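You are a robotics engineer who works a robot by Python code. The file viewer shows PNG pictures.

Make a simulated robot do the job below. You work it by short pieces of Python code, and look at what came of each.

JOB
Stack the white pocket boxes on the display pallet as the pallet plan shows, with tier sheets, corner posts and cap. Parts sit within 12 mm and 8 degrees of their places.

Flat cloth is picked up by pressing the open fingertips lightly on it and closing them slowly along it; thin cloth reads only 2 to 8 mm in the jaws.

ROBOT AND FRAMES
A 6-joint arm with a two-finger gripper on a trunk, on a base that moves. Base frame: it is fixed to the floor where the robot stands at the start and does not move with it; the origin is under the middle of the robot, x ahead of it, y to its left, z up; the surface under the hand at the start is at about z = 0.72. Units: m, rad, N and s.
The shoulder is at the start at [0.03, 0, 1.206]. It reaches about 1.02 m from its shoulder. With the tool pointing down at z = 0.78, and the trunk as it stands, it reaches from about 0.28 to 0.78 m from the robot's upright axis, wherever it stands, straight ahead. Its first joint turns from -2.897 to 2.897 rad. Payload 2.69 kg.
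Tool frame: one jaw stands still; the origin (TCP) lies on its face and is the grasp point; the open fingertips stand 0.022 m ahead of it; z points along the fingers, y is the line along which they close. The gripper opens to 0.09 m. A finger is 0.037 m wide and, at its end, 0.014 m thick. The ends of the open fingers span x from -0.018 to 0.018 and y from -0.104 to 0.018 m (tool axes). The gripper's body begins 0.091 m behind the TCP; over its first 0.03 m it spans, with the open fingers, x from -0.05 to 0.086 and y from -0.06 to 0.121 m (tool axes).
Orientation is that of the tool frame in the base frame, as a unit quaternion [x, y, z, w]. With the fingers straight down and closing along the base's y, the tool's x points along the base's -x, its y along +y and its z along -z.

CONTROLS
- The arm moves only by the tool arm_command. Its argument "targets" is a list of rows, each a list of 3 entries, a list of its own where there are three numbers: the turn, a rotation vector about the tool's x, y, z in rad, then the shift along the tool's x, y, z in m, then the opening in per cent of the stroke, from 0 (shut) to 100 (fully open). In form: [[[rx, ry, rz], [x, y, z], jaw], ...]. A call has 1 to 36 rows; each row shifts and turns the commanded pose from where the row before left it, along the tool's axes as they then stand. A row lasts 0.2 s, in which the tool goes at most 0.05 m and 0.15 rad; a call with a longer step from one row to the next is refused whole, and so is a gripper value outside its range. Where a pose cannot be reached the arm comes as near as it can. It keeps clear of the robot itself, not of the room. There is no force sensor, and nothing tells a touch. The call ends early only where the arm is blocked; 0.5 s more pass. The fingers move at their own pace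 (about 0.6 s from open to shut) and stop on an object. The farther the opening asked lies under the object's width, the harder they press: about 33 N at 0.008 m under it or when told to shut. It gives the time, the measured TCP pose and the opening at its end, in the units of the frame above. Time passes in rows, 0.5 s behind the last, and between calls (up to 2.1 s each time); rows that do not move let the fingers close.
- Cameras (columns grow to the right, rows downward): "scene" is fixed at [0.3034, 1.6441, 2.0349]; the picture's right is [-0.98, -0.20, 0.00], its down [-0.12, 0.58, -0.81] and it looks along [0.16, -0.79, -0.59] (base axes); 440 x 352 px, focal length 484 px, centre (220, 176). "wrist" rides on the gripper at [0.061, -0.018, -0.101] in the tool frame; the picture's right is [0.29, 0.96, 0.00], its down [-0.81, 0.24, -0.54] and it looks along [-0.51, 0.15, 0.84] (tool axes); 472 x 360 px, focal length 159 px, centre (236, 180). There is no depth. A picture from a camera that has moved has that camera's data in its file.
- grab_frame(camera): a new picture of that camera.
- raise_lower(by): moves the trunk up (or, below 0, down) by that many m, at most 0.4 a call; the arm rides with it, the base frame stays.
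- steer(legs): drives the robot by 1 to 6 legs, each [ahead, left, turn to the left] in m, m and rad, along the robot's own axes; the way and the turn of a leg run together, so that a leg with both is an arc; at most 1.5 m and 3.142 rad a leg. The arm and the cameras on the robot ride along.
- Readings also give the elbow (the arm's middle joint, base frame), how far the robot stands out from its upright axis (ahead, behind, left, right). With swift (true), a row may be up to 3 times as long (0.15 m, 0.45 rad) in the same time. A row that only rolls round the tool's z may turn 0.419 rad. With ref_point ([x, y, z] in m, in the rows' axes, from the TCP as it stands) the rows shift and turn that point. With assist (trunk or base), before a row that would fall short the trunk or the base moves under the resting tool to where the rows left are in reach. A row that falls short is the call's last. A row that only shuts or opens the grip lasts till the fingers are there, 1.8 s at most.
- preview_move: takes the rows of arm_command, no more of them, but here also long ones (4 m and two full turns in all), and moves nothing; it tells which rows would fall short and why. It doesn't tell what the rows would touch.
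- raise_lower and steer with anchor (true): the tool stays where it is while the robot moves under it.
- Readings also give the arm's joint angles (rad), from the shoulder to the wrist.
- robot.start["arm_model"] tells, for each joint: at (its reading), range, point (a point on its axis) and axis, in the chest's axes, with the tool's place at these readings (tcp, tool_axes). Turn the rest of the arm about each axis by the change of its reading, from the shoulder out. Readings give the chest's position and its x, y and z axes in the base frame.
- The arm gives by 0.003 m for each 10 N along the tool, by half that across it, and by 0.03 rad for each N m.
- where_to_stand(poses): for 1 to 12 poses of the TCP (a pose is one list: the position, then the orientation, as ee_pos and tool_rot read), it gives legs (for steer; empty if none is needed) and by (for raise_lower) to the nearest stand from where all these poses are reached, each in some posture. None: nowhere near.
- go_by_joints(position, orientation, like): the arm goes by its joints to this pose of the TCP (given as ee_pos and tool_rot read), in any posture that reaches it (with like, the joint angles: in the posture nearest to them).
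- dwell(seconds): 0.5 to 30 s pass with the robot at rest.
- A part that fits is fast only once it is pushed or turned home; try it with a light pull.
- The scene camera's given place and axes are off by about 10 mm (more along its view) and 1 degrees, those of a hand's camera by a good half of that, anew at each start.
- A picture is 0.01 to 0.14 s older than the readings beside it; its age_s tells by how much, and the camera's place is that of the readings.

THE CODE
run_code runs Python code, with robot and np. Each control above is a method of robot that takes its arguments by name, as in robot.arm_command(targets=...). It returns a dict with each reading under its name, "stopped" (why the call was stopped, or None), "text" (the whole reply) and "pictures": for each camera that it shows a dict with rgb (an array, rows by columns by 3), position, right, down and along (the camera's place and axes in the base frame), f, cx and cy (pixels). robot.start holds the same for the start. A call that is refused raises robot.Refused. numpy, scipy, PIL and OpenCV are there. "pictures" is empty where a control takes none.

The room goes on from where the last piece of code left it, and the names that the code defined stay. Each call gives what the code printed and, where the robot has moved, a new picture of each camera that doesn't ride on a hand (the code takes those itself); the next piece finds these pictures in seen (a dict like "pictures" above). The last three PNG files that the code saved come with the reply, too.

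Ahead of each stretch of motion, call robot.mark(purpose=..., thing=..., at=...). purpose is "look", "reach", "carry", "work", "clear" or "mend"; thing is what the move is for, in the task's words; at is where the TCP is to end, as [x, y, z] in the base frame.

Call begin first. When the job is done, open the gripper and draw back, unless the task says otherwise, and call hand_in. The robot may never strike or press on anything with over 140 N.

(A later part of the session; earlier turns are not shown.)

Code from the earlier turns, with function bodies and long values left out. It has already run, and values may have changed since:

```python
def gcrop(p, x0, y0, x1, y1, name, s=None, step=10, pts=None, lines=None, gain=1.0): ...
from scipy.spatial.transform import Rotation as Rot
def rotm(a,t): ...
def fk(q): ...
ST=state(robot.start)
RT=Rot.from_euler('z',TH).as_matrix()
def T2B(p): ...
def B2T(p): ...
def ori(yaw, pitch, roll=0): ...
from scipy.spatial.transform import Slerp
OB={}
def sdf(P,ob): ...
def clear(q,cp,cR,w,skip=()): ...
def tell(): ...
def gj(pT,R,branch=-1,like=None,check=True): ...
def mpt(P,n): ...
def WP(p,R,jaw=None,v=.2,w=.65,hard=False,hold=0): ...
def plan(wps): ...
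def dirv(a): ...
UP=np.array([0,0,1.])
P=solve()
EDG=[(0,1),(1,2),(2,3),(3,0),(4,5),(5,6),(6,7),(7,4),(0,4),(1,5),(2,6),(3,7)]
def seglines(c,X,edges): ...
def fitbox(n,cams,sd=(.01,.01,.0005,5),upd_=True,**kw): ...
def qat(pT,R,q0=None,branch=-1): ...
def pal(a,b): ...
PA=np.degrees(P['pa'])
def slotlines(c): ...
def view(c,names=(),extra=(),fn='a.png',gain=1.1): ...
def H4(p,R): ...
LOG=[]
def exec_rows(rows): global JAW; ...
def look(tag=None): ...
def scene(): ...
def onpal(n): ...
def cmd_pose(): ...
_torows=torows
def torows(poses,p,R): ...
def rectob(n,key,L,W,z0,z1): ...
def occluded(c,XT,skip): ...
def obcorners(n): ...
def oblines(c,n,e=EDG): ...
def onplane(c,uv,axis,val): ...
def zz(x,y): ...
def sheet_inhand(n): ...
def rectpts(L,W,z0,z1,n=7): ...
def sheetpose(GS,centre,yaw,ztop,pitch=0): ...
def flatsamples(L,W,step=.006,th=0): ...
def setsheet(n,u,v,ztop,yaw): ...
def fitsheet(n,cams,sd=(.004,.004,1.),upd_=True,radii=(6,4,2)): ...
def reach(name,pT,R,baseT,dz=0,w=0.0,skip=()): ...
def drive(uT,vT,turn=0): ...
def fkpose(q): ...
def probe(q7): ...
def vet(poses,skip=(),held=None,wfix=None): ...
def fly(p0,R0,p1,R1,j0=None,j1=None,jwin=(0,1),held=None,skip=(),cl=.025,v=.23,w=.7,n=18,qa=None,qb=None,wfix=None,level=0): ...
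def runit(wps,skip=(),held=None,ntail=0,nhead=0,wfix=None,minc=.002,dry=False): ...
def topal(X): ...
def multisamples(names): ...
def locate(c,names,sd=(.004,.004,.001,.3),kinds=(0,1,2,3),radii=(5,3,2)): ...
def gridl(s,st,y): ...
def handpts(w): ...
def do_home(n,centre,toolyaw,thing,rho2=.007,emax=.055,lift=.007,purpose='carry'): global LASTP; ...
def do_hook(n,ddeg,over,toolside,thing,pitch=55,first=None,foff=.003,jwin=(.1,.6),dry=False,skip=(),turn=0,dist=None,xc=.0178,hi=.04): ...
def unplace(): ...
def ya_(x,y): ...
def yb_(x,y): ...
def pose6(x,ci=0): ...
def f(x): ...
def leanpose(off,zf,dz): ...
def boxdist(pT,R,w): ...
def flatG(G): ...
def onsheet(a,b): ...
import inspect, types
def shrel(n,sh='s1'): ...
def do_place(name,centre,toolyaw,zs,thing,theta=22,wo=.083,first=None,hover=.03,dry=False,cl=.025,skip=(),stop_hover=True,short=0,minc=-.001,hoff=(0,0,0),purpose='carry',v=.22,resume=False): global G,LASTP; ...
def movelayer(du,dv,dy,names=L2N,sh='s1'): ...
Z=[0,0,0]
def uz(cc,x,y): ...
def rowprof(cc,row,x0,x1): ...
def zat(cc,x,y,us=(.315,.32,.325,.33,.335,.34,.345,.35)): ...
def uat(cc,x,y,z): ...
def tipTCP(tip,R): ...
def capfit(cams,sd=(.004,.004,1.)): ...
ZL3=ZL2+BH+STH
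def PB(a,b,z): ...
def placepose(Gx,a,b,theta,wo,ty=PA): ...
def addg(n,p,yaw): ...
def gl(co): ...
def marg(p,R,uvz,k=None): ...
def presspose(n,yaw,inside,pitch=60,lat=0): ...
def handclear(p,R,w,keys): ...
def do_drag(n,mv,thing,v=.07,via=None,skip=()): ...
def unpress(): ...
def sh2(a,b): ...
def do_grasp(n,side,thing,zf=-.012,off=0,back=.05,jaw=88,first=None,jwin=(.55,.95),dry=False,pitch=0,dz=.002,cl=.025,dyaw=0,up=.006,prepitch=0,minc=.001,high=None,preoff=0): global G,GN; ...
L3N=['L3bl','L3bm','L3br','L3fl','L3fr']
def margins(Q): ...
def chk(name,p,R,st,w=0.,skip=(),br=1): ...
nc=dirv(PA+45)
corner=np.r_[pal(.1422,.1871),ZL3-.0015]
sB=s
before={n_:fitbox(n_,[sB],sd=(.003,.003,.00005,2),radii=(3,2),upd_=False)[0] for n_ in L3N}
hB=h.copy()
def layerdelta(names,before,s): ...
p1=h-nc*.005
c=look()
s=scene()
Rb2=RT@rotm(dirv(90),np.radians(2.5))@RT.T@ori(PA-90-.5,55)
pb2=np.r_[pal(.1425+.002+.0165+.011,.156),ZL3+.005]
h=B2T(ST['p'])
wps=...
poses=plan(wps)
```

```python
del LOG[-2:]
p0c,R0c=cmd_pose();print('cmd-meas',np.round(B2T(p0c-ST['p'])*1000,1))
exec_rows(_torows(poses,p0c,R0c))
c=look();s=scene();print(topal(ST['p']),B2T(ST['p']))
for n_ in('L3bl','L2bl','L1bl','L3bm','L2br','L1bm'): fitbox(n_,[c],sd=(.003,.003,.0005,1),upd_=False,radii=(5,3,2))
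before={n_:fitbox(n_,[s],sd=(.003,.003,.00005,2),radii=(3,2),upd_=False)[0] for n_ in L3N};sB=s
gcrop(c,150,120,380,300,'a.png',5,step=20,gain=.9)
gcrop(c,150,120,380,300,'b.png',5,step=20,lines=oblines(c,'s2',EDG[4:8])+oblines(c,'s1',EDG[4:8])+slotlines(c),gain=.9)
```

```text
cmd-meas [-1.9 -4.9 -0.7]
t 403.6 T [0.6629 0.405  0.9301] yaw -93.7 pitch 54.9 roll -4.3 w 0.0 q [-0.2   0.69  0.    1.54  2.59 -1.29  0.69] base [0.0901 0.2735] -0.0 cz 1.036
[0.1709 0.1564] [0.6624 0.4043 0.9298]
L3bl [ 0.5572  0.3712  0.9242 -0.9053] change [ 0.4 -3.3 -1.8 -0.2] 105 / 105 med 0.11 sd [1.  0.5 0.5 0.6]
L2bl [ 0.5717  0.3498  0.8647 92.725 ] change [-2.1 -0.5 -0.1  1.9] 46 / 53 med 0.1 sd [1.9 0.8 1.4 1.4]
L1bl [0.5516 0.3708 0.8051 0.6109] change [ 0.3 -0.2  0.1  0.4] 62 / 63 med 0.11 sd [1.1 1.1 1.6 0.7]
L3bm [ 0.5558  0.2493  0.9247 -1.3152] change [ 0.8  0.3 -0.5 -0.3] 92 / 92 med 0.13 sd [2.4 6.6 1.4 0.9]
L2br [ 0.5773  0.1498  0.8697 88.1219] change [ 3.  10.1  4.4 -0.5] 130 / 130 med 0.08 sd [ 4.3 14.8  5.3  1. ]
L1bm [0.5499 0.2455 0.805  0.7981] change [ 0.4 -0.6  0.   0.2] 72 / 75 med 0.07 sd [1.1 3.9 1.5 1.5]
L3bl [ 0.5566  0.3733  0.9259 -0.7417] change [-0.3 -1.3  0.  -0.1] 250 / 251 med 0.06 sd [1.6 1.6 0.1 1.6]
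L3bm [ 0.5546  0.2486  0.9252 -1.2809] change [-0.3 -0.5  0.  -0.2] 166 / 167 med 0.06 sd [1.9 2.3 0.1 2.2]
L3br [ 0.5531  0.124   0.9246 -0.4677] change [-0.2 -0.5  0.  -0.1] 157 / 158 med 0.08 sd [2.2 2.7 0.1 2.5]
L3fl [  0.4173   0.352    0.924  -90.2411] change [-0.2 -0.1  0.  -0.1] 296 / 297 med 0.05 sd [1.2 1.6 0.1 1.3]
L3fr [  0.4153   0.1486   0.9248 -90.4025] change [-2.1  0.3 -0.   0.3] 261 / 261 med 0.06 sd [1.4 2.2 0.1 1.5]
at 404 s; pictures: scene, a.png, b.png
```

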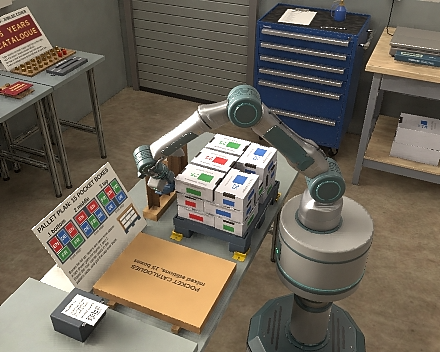

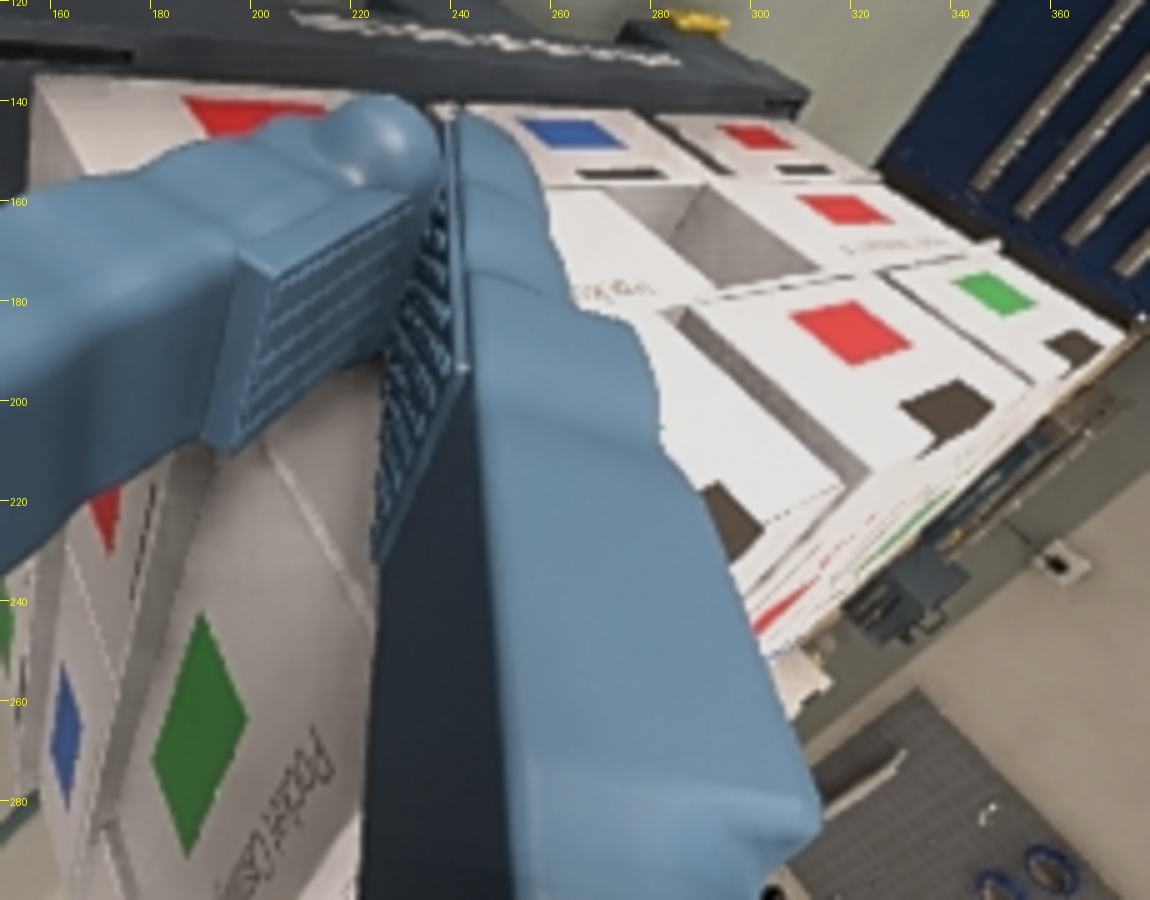

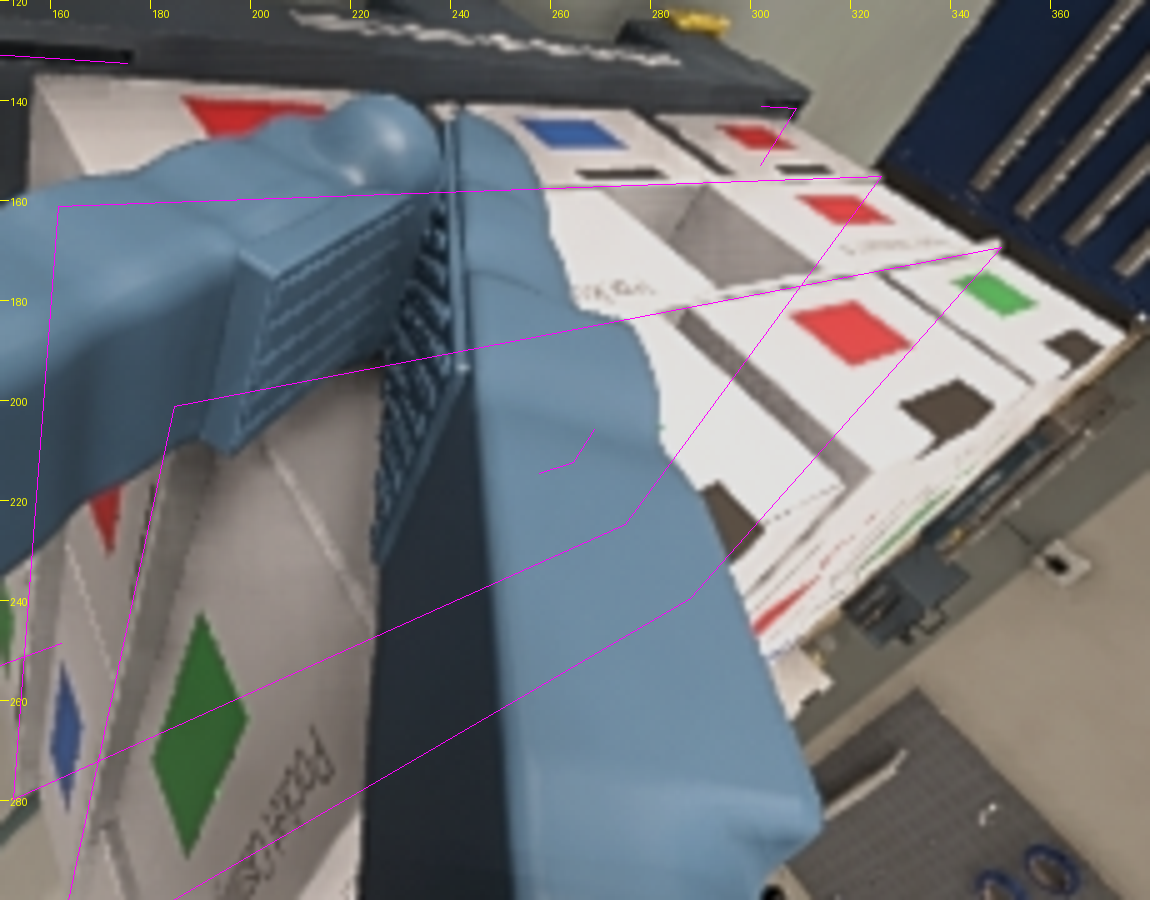

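```python
h=B2T(ST['p']);p1=h+dirv(PA+180)*.0212
exec_rows(torows(plan([WP(h+(p1-h)*.45,ST['R'],0,v=.05),WP(p1,ST['R'],0,v=.022)]),ST['p'],ST['R']))
c=look();s=scene();print(topal(ST['p']))
o=layerdelta(L3N,before,s)
for n_ in('L3bl','L2bl','L1bl','L3bm'): fitbox(n_,[c],sd=(.003,.003,.0005,1),upd_=False,radii=(6,3,2))
gcrop(c,150,110,380,300,'a.png',5,step=20,lines=oblines(c,'s2',EDG[4:8])+oblines(c,'s1',EDG[4:8])+slotlines(c),gain=.9)
```

```text
t 404.9 T [0.6468 0.4057 0.9308] yaw -93.2 pitch 55.0 roll -3.7 w 0.0 q [-0.22  0.65  0.    1.61  2.59 -1.26  0.72] base [0.0902 0.2735] -0.0 cz 1.035
[0.1544 0.1576]
L3bl [0.5492 0.3728 0.9259 0.4645] change [-7.6 -1.7 -0.   1.1] 250 / 251 med 0.08 sd [1.6 1.6 0.1 1.7]
L3bm [ 0.5514  0.2489  0.9252 -0.3389] change [-3.6 -0.2 -0.   0.7] 156 / 160 med 0.06 sd [2.  2.4 0.1 2.2]
L3br [0.5524 0.1243 0.9246 0.5114] change [-0.8 -0.3 -0.   0.9] 156 / 157 med 0.07 sd [2.1 2.7 0.1 2.5]
L3fl [  0.4122   0.3497   0.924  -89.1851] change [-5.3 -2.5  0.   1. ] 303 / 303 med 0.06 sd [1.2 1.6 0.1 1.3]
L3fr [  0.414    0.1463   0.9248 -89.3006] change [-3.3 -2.   0.   1.4] 263 / 263 med 0.06 sd [1.5 2.3 0.1 1.6]
layer shift mm [-3.5 -1. ] turn 1.24
L3bl [0.5504 0.3717 0.9241 0.9785] change [-6.5 -2.9 -1.9  1.6] 119 / 119 med 0.14 sd [2.2 0.6 0.6 0.6]
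L2bl [ 0.573   0.3493  0.8652 91.0134] change [-0.8 -1.   0.4  0.2] 50 / 54 med 0.12 sd [1.5 1.3 2.5 1.2]
L1bl [0.5518 0.3716 0.8049 0.4079] change [ 0.5  0.6 -0.1  0.2] 92 / 93 med 0.12 sd [0.8 1.5 1.5 0.9]
L3bm [ 0.5531  0.2509  0.9243 -0.3537] change [-1.9  1.9 -0.9  0.7] 98 / 98 med 0.11 sd [2.3 7.5 1.4 0.9]
at 405 s; pictures: scene, a.png
```

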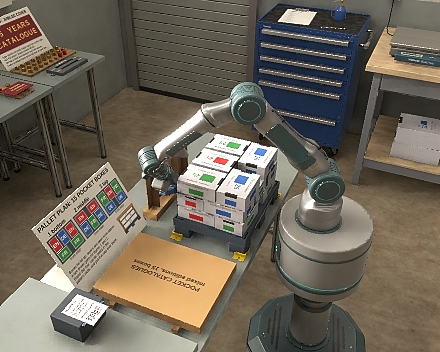

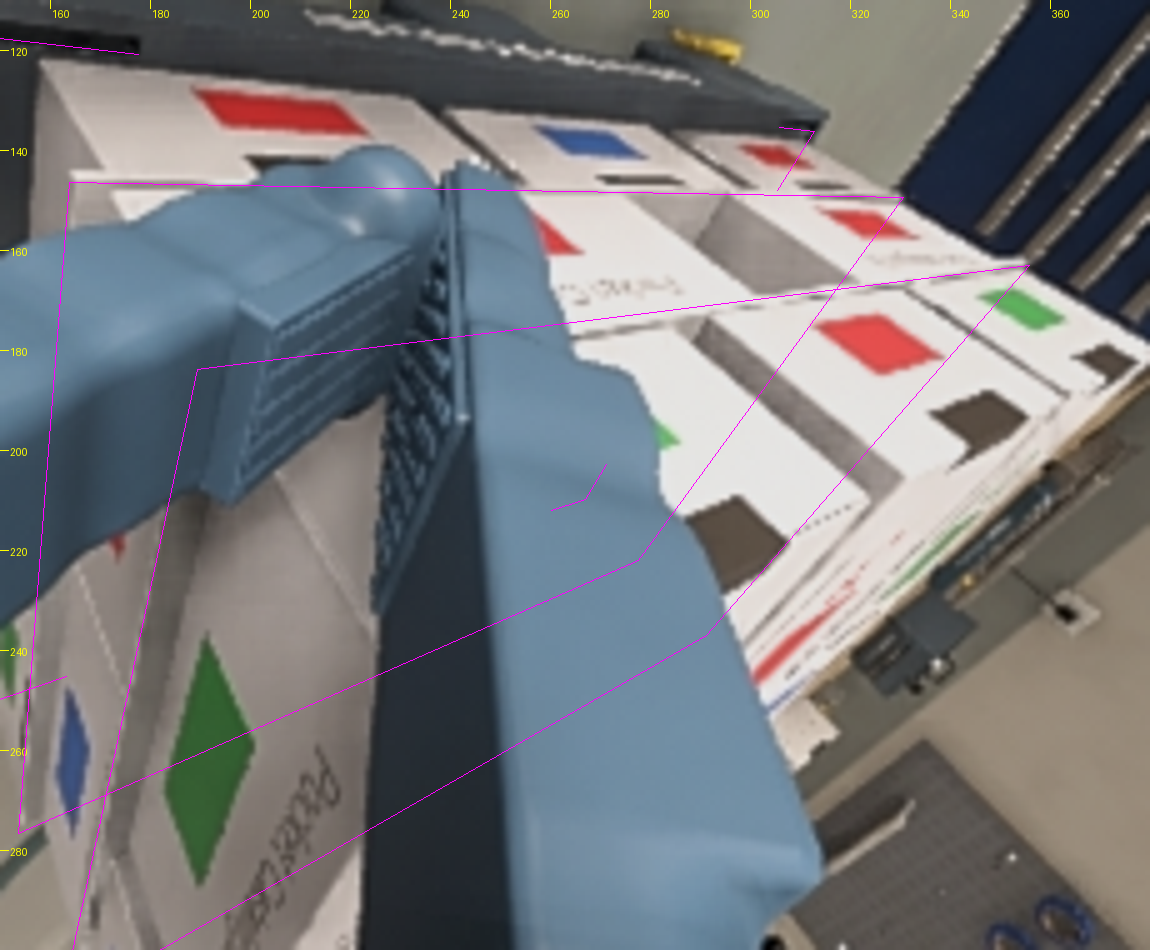

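```python
for n_ in L3N: fitbox(n_,[s],sd=(.004,.004,.00005,2),radii=(4,3,2));print(onpal(n_))
setsheet('s2',*pal(.001,.0013),ZL3,PA-90+.55)
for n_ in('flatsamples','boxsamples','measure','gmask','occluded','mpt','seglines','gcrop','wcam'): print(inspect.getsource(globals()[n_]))
print({k:round(float(v),4) for k,v in P.items()})
```

```text
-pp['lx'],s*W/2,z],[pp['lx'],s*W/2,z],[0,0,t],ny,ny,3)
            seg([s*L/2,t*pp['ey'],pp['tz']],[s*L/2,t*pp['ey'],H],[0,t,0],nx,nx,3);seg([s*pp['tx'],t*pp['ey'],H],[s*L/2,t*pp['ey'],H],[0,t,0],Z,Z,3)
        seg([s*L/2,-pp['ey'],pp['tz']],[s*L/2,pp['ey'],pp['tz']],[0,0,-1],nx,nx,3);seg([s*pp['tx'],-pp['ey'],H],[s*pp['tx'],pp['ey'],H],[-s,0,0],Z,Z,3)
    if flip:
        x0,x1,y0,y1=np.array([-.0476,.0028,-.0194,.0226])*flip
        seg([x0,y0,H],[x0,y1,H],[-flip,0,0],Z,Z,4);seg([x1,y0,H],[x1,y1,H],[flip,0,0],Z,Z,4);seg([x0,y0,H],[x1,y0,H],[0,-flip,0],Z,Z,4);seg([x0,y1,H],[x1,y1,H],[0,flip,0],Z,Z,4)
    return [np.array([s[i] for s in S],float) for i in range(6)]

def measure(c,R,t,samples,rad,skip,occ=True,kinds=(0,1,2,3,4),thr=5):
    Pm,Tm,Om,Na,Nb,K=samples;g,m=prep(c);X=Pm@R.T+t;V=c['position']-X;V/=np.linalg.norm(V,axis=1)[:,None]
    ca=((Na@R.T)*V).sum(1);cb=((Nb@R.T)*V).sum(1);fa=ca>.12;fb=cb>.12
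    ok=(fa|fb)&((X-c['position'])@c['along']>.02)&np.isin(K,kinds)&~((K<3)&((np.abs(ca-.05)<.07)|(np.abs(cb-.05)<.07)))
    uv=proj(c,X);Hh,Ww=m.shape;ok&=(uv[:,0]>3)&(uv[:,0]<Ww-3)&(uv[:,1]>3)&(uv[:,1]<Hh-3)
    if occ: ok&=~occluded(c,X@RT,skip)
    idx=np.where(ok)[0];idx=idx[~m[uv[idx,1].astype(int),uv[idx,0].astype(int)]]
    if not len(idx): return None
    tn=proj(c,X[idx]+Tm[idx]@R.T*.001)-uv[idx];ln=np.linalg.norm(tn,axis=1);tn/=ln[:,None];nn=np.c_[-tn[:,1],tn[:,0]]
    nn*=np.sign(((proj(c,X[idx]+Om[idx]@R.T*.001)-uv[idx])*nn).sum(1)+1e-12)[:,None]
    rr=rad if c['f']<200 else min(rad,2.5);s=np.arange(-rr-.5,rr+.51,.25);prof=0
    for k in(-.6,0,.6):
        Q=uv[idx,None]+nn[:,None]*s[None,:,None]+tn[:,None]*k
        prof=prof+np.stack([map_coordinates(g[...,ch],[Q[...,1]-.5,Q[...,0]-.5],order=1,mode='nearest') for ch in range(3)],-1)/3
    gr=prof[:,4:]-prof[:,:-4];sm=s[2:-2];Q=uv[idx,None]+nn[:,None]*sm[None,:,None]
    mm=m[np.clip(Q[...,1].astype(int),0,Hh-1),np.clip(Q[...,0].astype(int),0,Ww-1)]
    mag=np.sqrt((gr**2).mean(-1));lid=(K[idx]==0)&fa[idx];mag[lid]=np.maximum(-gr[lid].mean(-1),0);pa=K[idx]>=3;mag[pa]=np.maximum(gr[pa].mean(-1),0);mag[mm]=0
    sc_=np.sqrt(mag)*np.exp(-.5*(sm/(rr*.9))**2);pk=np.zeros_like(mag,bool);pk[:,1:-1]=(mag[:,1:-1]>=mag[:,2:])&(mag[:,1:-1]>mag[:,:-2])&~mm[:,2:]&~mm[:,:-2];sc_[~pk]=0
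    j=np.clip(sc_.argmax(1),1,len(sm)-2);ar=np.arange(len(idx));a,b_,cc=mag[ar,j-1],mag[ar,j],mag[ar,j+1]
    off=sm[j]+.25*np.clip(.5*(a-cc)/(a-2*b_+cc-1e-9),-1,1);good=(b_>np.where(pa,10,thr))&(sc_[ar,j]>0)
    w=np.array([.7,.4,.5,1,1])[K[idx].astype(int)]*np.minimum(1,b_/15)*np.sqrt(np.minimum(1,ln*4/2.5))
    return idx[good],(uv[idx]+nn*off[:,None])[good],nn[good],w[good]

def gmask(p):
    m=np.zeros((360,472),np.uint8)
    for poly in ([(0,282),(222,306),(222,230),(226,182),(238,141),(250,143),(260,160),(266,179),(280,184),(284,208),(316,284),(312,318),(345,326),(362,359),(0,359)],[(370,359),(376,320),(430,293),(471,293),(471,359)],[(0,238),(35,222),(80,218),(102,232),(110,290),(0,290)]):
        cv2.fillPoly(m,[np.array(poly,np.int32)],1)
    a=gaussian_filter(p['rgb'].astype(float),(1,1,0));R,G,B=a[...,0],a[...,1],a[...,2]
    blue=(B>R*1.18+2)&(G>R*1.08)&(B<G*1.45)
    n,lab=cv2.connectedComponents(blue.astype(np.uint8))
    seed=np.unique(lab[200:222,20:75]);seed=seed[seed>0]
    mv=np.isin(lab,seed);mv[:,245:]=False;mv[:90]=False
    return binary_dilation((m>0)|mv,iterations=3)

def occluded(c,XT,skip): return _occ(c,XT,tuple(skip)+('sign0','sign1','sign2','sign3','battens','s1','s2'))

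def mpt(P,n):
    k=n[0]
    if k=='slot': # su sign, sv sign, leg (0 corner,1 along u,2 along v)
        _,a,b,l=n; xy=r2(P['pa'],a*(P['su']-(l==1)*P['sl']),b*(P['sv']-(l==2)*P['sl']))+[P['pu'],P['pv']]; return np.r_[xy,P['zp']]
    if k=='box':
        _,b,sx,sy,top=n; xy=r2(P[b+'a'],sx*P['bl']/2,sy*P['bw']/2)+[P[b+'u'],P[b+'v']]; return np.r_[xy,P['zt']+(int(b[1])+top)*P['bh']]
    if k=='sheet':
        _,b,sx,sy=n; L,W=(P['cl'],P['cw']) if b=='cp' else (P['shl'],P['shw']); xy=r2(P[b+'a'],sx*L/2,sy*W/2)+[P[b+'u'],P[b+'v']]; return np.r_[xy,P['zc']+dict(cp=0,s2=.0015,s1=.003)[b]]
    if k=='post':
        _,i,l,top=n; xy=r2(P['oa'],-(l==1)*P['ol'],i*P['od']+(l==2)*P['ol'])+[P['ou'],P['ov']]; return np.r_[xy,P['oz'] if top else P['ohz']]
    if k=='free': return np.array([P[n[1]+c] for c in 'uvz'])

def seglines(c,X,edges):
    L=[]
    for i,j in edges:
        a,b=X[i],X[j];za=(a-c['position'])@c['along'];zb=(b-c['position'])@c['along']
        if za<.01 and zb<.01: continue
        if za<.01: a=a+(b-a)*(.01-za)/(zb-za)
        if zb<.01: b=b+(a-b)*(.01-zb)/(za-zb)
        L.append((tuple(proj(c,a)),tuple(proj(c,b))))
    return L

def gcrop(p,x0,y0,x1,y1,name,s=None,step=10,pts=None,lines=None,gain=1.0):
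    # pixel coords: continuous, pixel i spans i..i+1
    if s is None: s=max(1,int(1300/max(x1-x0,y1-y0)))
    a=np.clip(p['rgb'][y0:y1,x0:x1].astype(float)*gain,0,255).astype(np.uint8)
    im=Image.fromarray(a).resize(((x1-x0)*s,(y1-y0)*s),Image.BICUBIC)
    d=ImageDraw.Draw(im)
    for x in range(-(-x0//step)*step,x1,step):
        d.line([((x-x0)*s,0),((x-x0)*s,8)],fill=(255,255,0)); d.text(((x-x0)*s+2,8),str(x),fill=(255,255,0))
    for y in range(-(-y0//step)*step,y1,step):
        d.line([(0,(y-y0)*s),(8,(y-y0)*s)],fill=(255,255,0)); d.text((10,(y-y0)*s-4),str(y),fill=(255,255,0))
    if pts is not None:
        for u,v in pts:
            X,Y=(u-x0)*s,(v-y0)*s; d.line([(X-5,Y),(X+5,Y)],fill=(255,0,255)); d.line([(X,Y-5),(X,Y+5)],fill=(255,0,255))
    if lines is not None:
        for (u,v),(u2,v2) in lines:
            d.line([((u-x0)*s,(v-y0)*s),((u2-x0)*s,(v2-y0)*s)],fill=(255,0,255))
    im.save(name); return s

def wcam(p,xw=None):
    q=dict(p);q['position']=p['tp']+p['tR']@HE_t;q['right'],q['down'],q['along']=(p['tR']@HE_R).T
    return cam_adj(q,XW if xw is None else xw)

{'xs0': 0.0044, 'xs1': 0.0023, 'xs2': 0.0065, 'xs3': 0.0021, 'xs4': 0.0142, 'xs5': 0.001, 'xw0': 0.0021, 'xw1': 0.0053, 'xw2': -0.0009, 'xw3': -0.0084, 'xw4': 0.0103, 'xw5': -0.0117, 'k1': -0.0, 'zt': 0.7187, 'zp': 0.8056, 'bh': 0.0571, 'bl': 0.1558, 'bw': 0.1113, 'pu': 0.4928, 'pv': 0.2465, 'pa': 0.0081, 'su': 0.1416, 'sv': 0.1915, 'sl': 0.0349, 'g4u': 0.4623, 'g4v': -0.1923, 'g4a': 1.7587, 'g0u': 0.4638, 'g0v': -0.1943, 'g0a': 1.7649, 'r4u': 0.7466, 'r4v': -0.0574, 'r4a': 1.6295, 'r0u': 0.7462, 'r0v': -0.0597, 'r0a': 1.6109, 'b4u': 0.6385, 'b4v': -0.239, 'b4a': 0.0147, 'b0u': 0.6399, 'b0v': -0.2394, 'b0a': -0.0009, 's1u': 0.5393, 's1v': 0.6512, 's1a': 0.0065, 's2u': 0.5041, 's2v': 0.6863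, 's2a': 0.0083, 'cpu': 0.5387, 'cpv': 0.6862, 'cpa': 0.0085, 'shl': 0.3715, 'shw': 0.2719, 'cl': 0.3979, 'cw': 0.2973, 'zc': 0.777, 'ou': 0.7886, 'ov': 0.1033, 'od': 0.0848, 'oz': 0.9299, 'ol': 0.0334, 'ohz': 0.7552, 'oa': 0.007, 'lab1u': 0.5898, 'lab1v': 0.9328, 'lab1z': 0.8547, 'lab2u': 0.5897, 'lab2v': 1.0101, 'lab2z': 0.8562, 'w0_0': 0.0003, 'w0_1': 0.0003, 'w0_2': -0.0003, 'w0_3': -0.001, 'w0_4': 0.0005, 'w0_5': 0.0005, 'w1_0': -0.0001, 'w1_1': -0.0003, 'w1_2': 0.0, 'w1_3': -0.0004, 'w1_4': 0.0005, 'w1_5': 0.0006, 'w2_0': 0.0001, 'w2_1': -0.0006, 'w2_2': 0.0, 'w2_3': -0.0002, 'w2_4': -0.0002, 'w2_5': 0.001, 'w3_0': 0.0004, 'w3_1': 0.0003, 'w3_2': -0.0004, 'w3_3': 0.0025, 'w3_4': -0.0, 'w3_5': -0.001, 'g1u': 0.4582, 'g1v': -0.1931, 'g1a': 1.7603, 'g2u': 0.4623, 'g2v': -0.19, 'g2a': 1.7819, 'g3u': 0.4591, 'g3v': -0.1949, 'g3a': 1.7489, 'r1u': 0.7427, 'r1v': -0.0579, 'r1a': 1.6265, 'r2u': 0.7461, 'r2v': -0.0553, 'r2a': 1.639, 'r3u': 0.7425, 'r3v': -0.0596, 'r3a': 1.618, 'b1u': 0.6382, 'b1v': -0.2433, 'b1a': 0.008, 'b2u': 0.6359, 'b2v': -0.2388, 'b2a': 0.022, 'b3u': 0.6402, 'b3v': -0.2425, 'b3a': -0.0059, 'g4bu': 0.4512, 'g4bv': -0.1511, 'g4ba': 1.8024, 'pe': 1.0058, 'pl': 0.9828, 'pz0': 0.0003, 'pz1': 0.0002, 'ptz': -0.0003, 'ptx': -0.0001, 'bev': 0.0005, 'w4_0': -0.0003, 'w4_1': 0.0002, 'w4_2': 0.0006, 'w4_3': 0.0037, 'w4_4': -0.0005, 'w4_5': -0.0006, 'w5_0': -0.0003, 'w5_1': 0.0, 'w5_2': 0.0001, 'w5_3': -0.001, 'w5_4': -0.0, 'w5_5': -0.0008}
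at 405 s; pictures: none, as the robot has not moved
```

```python
del OB['posts']
PT_,PLEG,PLEN=.003,.035,.205
def postobs(i,cu=None,cv=None,yaw=90.4,ztop=.930):
    if cu is None: cu,cv=mpt(P,('post',i,0,1))[:2]+np.array([.0015,-.0015])
    c0=np.array([cu,cv,ztop-.0875]);ex,ey=dirv(yaw),dirv(yaw+90)
    OB['p%dV'%i]=(c0+ex*PLEG/2+ey*PT_/2,np.array([PLEG/2,PT_/2,.0875]),yaw);OB['p%dU'%i]=(c0+ey*PLEG/2+ex*PT_/2,np.array([PT_/2,PLEG/2,.0875]),yaw)
for i in range(4): postobs(i)
OB['holder']=(np.array([.772,.247,.737]),np.array([.032,.16,.0183]),.4)
qat.__defaults__=(None,1)
h=B2T(ST['p']);up1=np.array([h[0]+.035,h[1]+.01,1.06]);hov=np.array([.7815,.3577+.023,1.02]);Rk=ori(180.4,90)
qa=qat(up1,ST['R'],ST['q']);qb=qat(hov,Rk,branch=1);print(np.round(qa,2),np.round(qb,2))
for s_ in np.linspace(0,1,11):
    q=qa+(qb-qa)*s_;t_,R_,_,_=fk(q);print(np.round(B2T(ST['cp']+ST['cR']@t_),3),np.round(B2T(R_[:,2]),2),clear(q,ST['cp'],ST['cR'],0.014)[0])
```

```text
[-0.21  0.6   0.    1.32  2.62 -1.55  0.54] [ 0.09  0.71  0.    1.12  0.    1.31 -1.42]
[0.681 0.415 1.06 ] [-0.03 -0.57 -0.82] (0.055, 'L3bl', 'mov')
[0.778 0.395 1.08 ] [ 0.33 -0.59 -0.73] (0.106, 'sign3', 'mov')
[0.863 0.398 1.119] [ 0.64 -0.51 -0.57] (0.102, 'sign3', 'mov')
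[0.925 0.424 1.161] [ 0.85 -0.34 -0.4 ] (0.137, 'sign3', 'mov')
[0.959 0.467 1.189] [ 0.96 -0.09 -0.28] (0.163, 'sign3', 'mov')
[0.967 0.512 1.193] [ 0.95  0.17 -0.26] (0.151, 'sign3', 'cam')
[0.952 0.545 1.17 ] [ 0.85  0.39 -0.36] (0.135, 'sign3', 'cam')
[0.921 0.552 1.126] [ 0.68  0.49 -0.55] (0.108, 'sign3', 'mov')
[0.879 0.524 1.076] [ 0.47  0.45 -0.76] (0.061, 'sign3', 'mov')
[0.831 0.463 1.036] [ 0.24  0.27 -0.93] (0.032, 'sign3', 'mov')
[0.781 0.381 1.02 ] [ 0.  0. -1.] (0.065, 'p3U', 'mov')
at 405 s; pictures: none, as the robot has not moved
```

```python
h=B2T(ST['p']);up1=np.array([h[0]+.035,h[1]+.005,1.075]);hov=np.array([.7815,.3807,1.07])
robot.mark(purpose='clear',thing='second tier sheet',at=T2B(up1).tolist())
runit([WP(h+[.02,.004,.012],ST['R'],0,v=.12),WP(up1,ST['R'],0,v=.24)],minc=-.003)
robot.mark(purpose='reach',thing='corner post',at=T2B([.787,.3807,.92]).tolist())
r=gj(hov,Rk,branch=1);LOG.clear();tell();print(r['text'][:300])
c=look()
def postlines(c,cu,cv,yaw,ztop,zbot,R=None):
    ex,ey=dirv(yaw),dirv(yaw+90);o=np.array([cu,cv,0]);prof=[(0,0),(PLEG,0),(PLEG,PT_),(PT_,PT_),(PT_,PLEG),(0,PLEG)]
    X=np.array([o+ex*a+ey*b+UP*z for z in(ztop,zbot) for a,b in prof])
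    return seglines(c,X@RT.T,[(k,(k+1)%6) for k in range(6)]+[(6+k,6+(k+1)%6) for k in range(6)]+[(k,k+6) for k in(0,1,5)])
def postxy(i): return mpt(P,('post',i,0,1))[:2]+np.array([.0015,-.0015])
view(c,extra=sum([postlines(c,*postxy(i),90.4,.930,.7552) for i in range(4)],[])+slotlines(c))
```

```text
rows 5 dq 0.09 margin 0.25 near [(0.009, 'L2bl', 'mov', 0), (0.01, 's2', 'mov', 0), (0.011, 'L3bl', 'fix', 0), (0.048, 's1', 'mov', 0)] 
t 406.5 T [0.6812 0.4098 1.0759] yaw -93.7 pitch 54.9 roll -4.3 w 0.0 q [-0.2   0.59  0.    1.3   2.62 -1.58  0.51] base [0.0901 0.2735] -0.0 cz 1.0362
err mm [ 0.3 -0.5  0.9]
like [ 0.09  0.7   0.    1.01  0.    1.43 -1.42] min (0.079, 'L3bl', 'mov')
t 413.2 T [0.7816 0.3807 1.0697] yaw 142.0 pitch 89.9 roll -38.3 w 0.0 q [ 0.09  0.7   0.    1.01  0.    1.44 -1.42] base [0.0901 0.2735] -0.0 cz 1.0358
time: 413.2
ee_pos: [0.8498, 0.1835, 1.0697]
tool_rot: [-0.619, 0.785, 0.001, 0.0]
width: 0.0
joint angles: [0.087, 0.695, 0.0, 1.011, 0.0, 1.435, -1.422]
elbow: [0.4713, 0.2171, 1.3245]
trunk travel left (down, up): [-0.105, 0.435]
robot x, y, heading: [0.1527, 0.2441, -0.0]
stands out: [0.762, 0.2
at 413 s; pictures: scene, a.png
```

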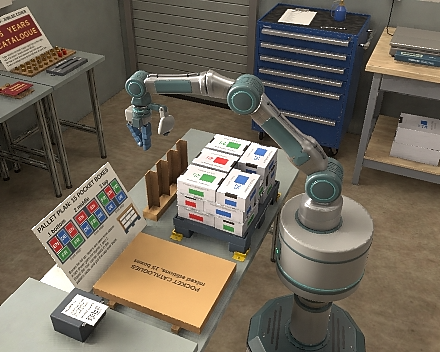

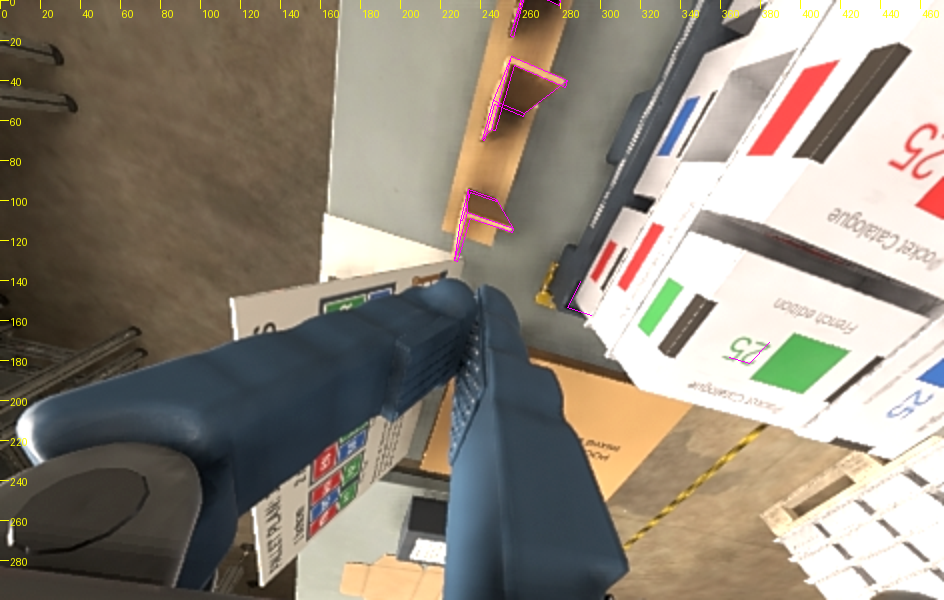

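```python
gcrop(c,210,80,275,140,'a.png',16,step=5,gain=1.)
gcrop(c,225,10,295,80,'b.png',14,step=5,gain=1.,lines=postlines(c,*postxy(2),90.4,.930,.7552))
gcrop(c,210,80,275,140,'c.png',16,step=5,gain=1.,lines=postlines(c,*postxy(3),90.4,.930,.7552))
```

```text
at 413 s; pictures: a.png, b.png, c.png
```

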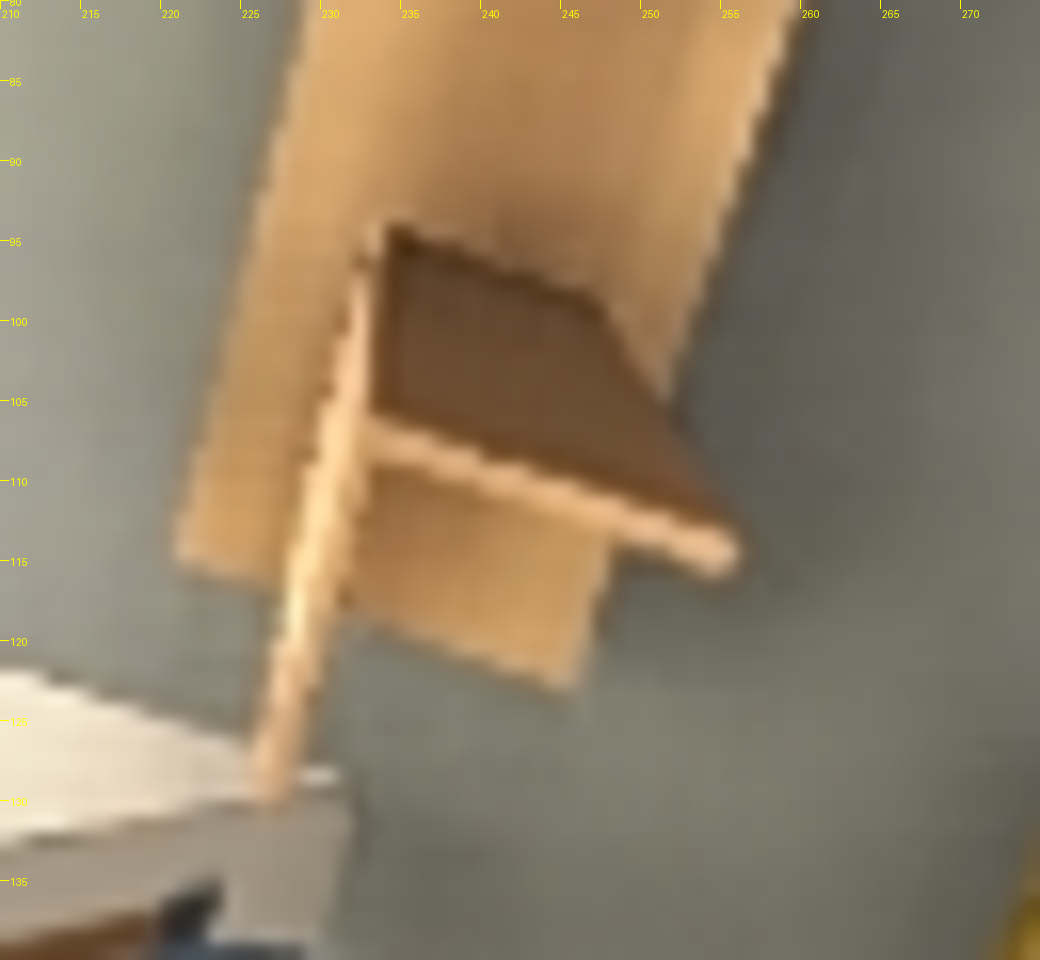

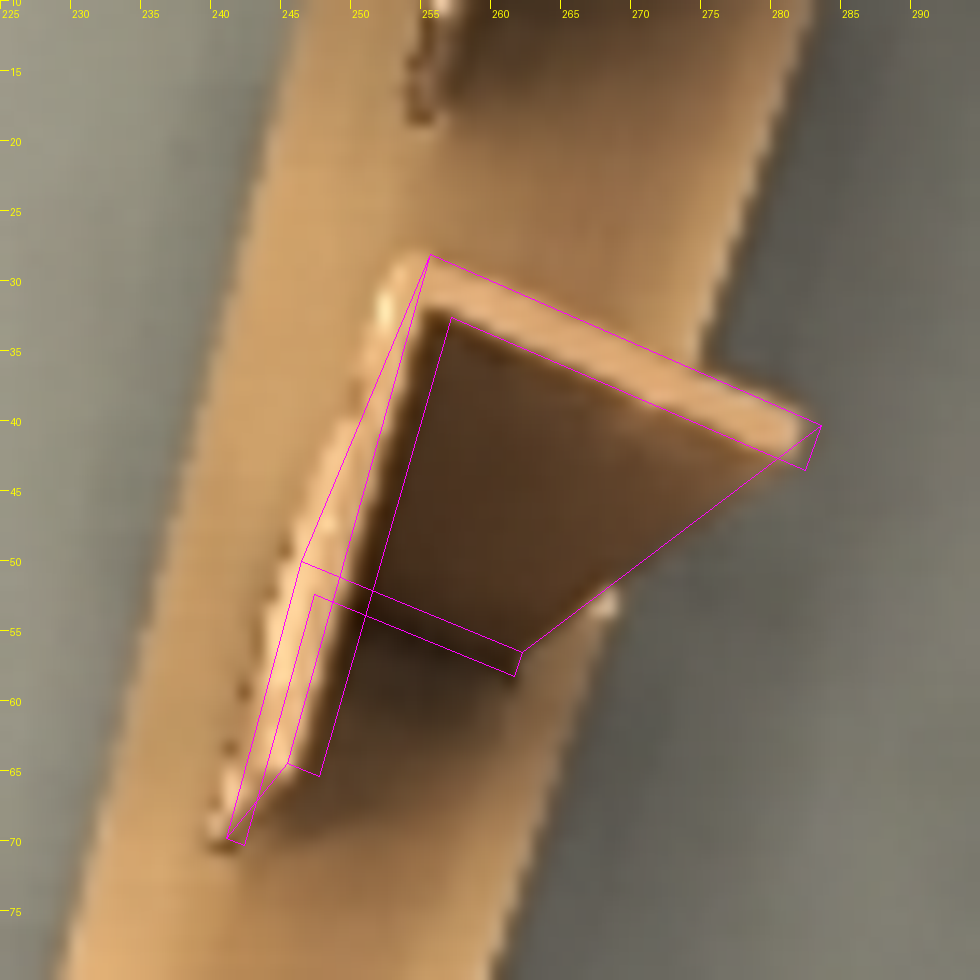

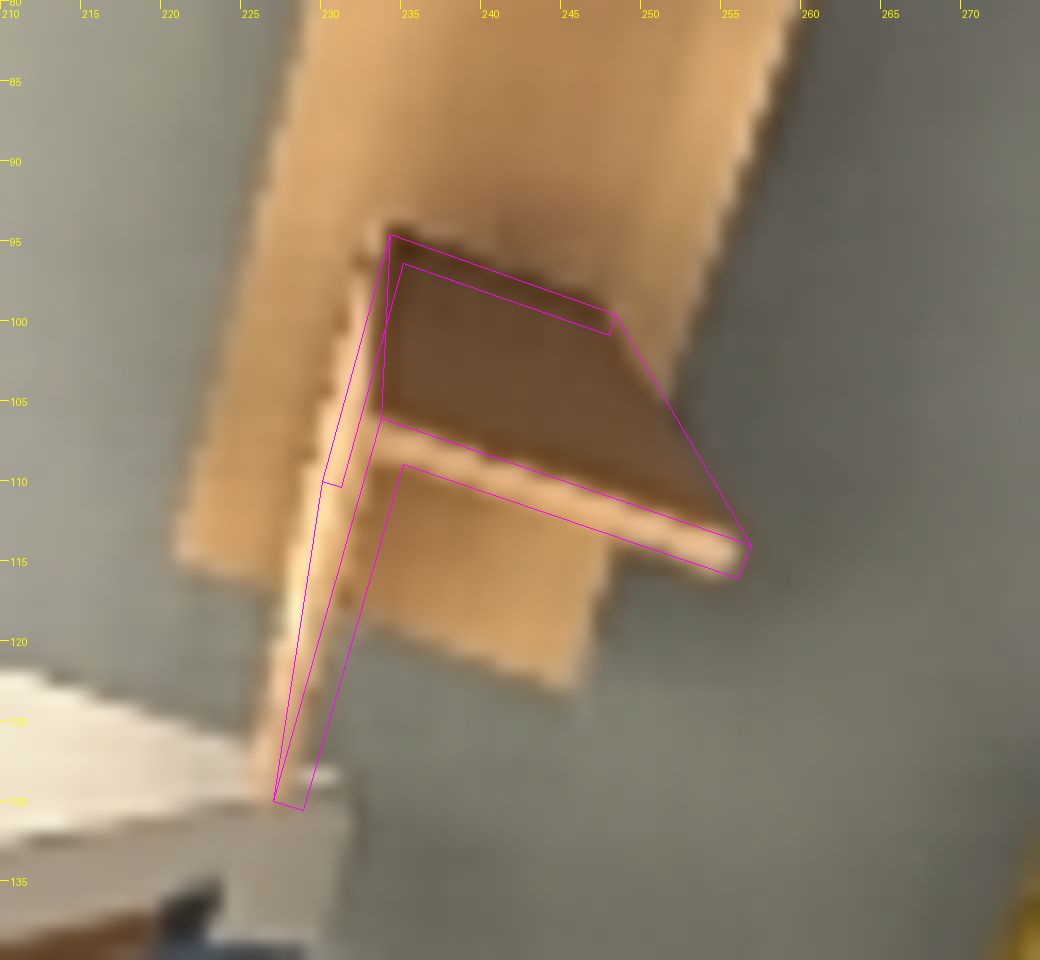

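```python
DU=np.array([.002,0.]);PC={i:postxy(i)+DU for i in range(4)}
for i in range(4): postobs(i,*PC[i])
pg=np.array([PC[3][0]-.003,PC[3][1]+.0245,.920])
robot.mark(purpose='reach',thing='corner post',at=T2B(pg).tolist())
wps=[WP(pg+[-.0052,0,.05],Rk,17,v=.2),WP(pg+[-.005,0,.012],Rk,17,v=.09),WP(pg+[-.003,0,.002],Rk,15,v=.05),WP(pg,Rk,14,v=.03,hard=True)]
poses=plan(wps);vet(poses)
exec_rows(torows(poses,ST['p'],ST['R'])+[[Z,Z,0]])
c=look();print(B2T(ST['p']),ST['w'])
gcrop(c,170,60,330,260,'a.png',5,step=10,gain=1.,lines=postlines(c,*PC[3],90.4,.930,.7552))
```

```text
rows 8 dq 0.09 margin 0.45 near [(-0.0, 'p3V', 'fix', 7), (0.004, 'p3U', 'fix', 4), (0.046, 'sign2', 'mov', 6), (0.051, 'sign3', 'hinge', 7)] 
t 415.6 T [0.7883 0.3802 0.9199] yaw -109.2 pitch 89.6 roll 69.9 w 0.0033 q [ 0.09  0.8   0.    1.22 -0.    1.12 -1.43] base [0.0901 0.2735] -0.0 cz 1.0358
[0.7885 0.3805 0.9197] 0.0033
at 416 s; pictures: scene, a.png
```

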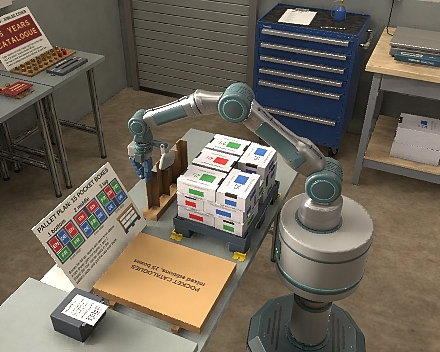

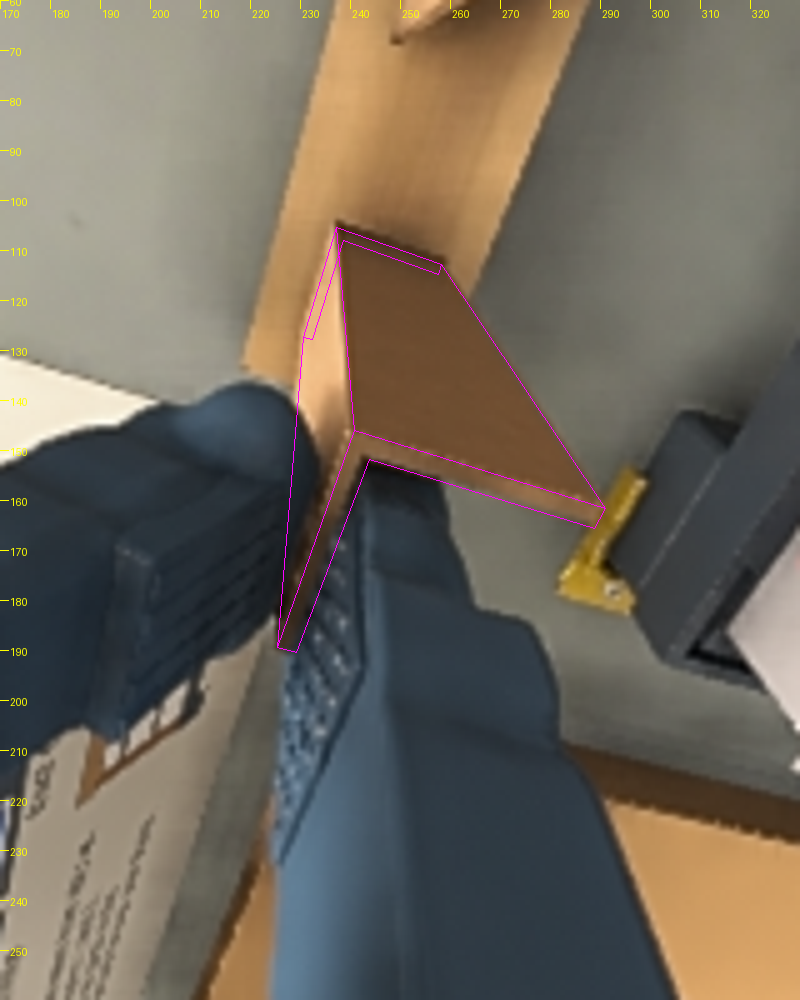

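```python
def post_inhand(cu,cv,yaw=90.4,ztop=.930):
    Rb=RT@rotm(UP,np.radians(yaw));return ST['R'].T@Rb,ST['R'].T@(T2B([cu,cv,ztop])-ST['p'])
PROF=np.array([(0,0),(PLEG,0),(PLEG,PT_),(PT_,PT_),(PT_,PLEG),(0,PLEG)])
def postpts(L): return np.array([[a,b,-z] for z in np.linspace(0,L,12) for a,b in list(PROF)+[(PLEG/2,0),(0,PLEG/2)]])
SA,SB=.1421,.192
def slotframe(sa,sb):
    yaw=PA+{(1,-1):90,(1,1):180,(-1,1):270,(-1,-1):0}[(sa,sb)];return np.r_[pal(sa*(SA+PT_/2),sb*(SB+PT_/2)),P['zp']],yaw
def postpose(GP,sa,sb,L,hb,off=(0,0),tilt=(0,3.)):
    # TCP pose: outer bottom corner hb above the deck, off = outward (a,b), tilt = outward lean (a,b) in deg
    o,yaw=slotframe(sa,sb);ea,eb=dirv(PA)*sa,dirv(PA+90)*sb
    Rt=rotm(np.cross(UP,ea),np.radians(tilt[0]))@rotm(np.cross(UP,eb),np.radians(tilt[1]));Rb=Rt@rotm(UP,np.radians(yaw))
    top=o+ea*off[0]+eb*off[1]+UP*hb+Rb[:,2]*L;R=RT@Rb@GP[0].T;return B2T(T2B(top)-R@GP[1]),R
GP=post_inhand(*PC[3]);print(GP)
del OB['p3U'],OB['p3V']
HP=postpts(.2113)@GP[0].T+GP[1]
ph,Rh=postpose(GP,1,1,.2113,.012,off=(.008,.008));h=B2T(ST['p']);print(ph)
robot.mark(purpose='carry',thing='corner post into the back-left slot',at=T2B(postpose(GP,1,1,.205,-.025)[0]).tolist())
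Rm=Slerp([0,1],Rot.from_matrix([ST['R'],Rh]))([.75]).as_matrix()[0]
wps=[WP(h+UP*.02,ST['R'],0,v=.07),WP(h+UP*.062,ST['R'],0,v=.14),WP(ph+[.045,.012,.004],Rm,0,v=.16,w=.75),WP(ph,Rh,0,v=.1,w=.7)]
poses=plan(wps);vet(poses[3:],held=HP,wfix=.0035);print(robot.preview_move(targets=torows(poses,ST['p'],ST['R']))['text'])
for p,R_,j in poses: X=(HP@R_.T+p)@RT;print(np.round(B2T(p),3),round(X[:,2].min(),3),[round(float(sdf(X,OB[k]).min()),3) for k in('holder','p2V','pallet','s1','s2','L3bl')])
```

```text
(array([[-1.    , -0.0064,  0.0048],
       [-0.0063,  1.    ,  0.0022],
       [-0.0048,  0.0022, -1.    ]]), array([ 0.0244, -0.0015, -0.0102]))
[0.6184 0.4579 1.0184]
rows 12 dq 0.13 margin 0.24 near [(0.011, 'L1bl', 'HELD', 11), (0.011, 's1', 'HELD', 11), (0.012, 'L2bl', 'HELD', 11), (0.012, 'pallet', 'HELD', 11)] 
every row is in reach
[0.789 0.381 0.926] 0.725 [-0.011, 0.05, 0.113, 0.126, 0.128, 0.128]
[0.789 0.381 0.944] 0.743 [-0.013, 0.05, 0.113, 0.126, 0.128, 0.128]
[0.789 0.381 0.968] 0.767 [0.011, 0.05, 0.113, 0.126, 0.127, 0.128]
[0.781 0.386 0.984] 0.783 [0.028, 0.055, 0.107, 0.119, 0.122, 0.122]
[0.766 0.397 0.989] 0.788 [0.033, 0.068, 0.095, 0.107, 0.11, 0.111]
[0.75  0.408 0.994] 0.793 [0.038, 0.082, 0.083, 0.096, 0.099, 0.099]
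[0.735 0.419 0.999] 0.798 [0.043, 0.098, 0.073, 0.085, 0.088, 0.089]
[0.719 0.43  1.004] 0.803 [0.049, 0.113, 0.062, 0.075, 0.078, 0.079]
[0.704 0.441 1.009] 0.808 [0.058, 0.127, 0.052, 0.065, 0.068, 0.069]
[0.688 0.452 1.014] 0.813 [0.071, 0.141, 0.037, 0.051, 0.055, 0.058]
[0.673 0.463 1.019] 0.818 [0.087, 0.155, 0.026, 0.041, 0.045, 0.049]
[0.657 0.467 1.022] 0.821 [0.097, 0.165, 0.021, 0.032, 0.035, 0.04]
[0.642 0.464 1.021] 0.82 [0.105, 0.171, 0.016, 0.022, 0.025, 0.029]
[0.626 0.46  1.019] 0.818 [0.112, 0.177, 0.013, 0.016, 0.02, 0.019]
[0.618 0.458 1.018] 0.818 [0.116, 0.18, 0.012, 0.011, 0.015, 0.014]
at 416 s; pictures: scene
```

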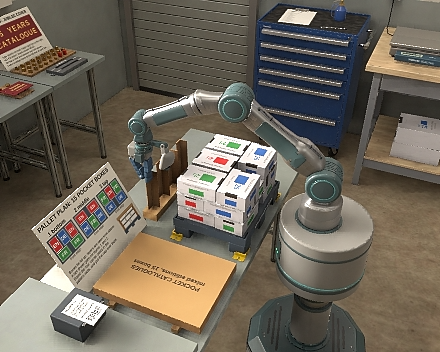

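```python
wps=[WP(h+UP*.02,ST['R'],0,v=.07),WP(h+UP*.075,ST['R'],0,v=.14),WP(ph+[.045,.012,.004],Rm,0,v=.16,w=.75),WP(ph,Rh,0,v=.1,w=.7)]
exec_rows(torows(plan(wps),ST['p'],ST['R']))
c=look();s=scene();print(B2T(ST['p']),ph,ST['w'])
def hpostlines(c,GP,L):
    X=np.array([[a,b,-z] for z in(0,L) for a,b in PROF])@GP[0].T+GP[1];X=X@c['tR'].T+c['tp']
    return seglines(c,X,[(k,(k+1)%6) for k in range(6)]+[(6+k,6+(k+1)%6) for k in range(6)]+[(k,k+6) for k in(0,1,5)])
def slotout(c,sa,sb,w=.0052,l=.0375,du=(0,0)):
    o,yaw=slotframe(sa,sb);o=o+np.r_[du,0];ex,ey=dirv(yaw),dirv(yaw+90);m=(w-PT_)/2
    pr=np.array([(0,0),(l,0),(l,w),(w,w),(w,l),(0,l)])-m;X=np.array([o+ex*a+ey*b for a,b in pr]);return seglines(c,X@RT.T,[(k,(k+1)%6) for k in range(6)])
gcrop(c,205,70,305,170,'a.png',10,step=5,gain=1.3)
gcrop(c,205,70,305,170,'b.png',10,step=5,gain=1.3,lines=hpostlines(c,GP,.205)+slotout(c,1,1))
gcrop(s,150,130,230,240,'c.png',8,step=10,gain=1.,lines=seglines(s,(np.array([[a,b,-z] for z in(0,.205) for a,b in PROF])@GP[0].T+GP[1])@ST['R'].T+ST['p'],[(6,7),(6,11),(0,1),(0,5)]))
```

```text
t 419.4 T [0.6184 0.4586 1.0189] yaw -80.7 pitch 87.0 roll 8.9 w 0.0029 q [-0.13  0.36  0.    1.7  -0.06  1.09 -2.76] base [0.0901 0.2735] -0.0 cz 1.0358
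[0.6185 0.4583 1.0186] [0.6184 0.4579 1.0184] 0.0029
at 419 s; pictures: scene, a.png, b.png, c.png
```

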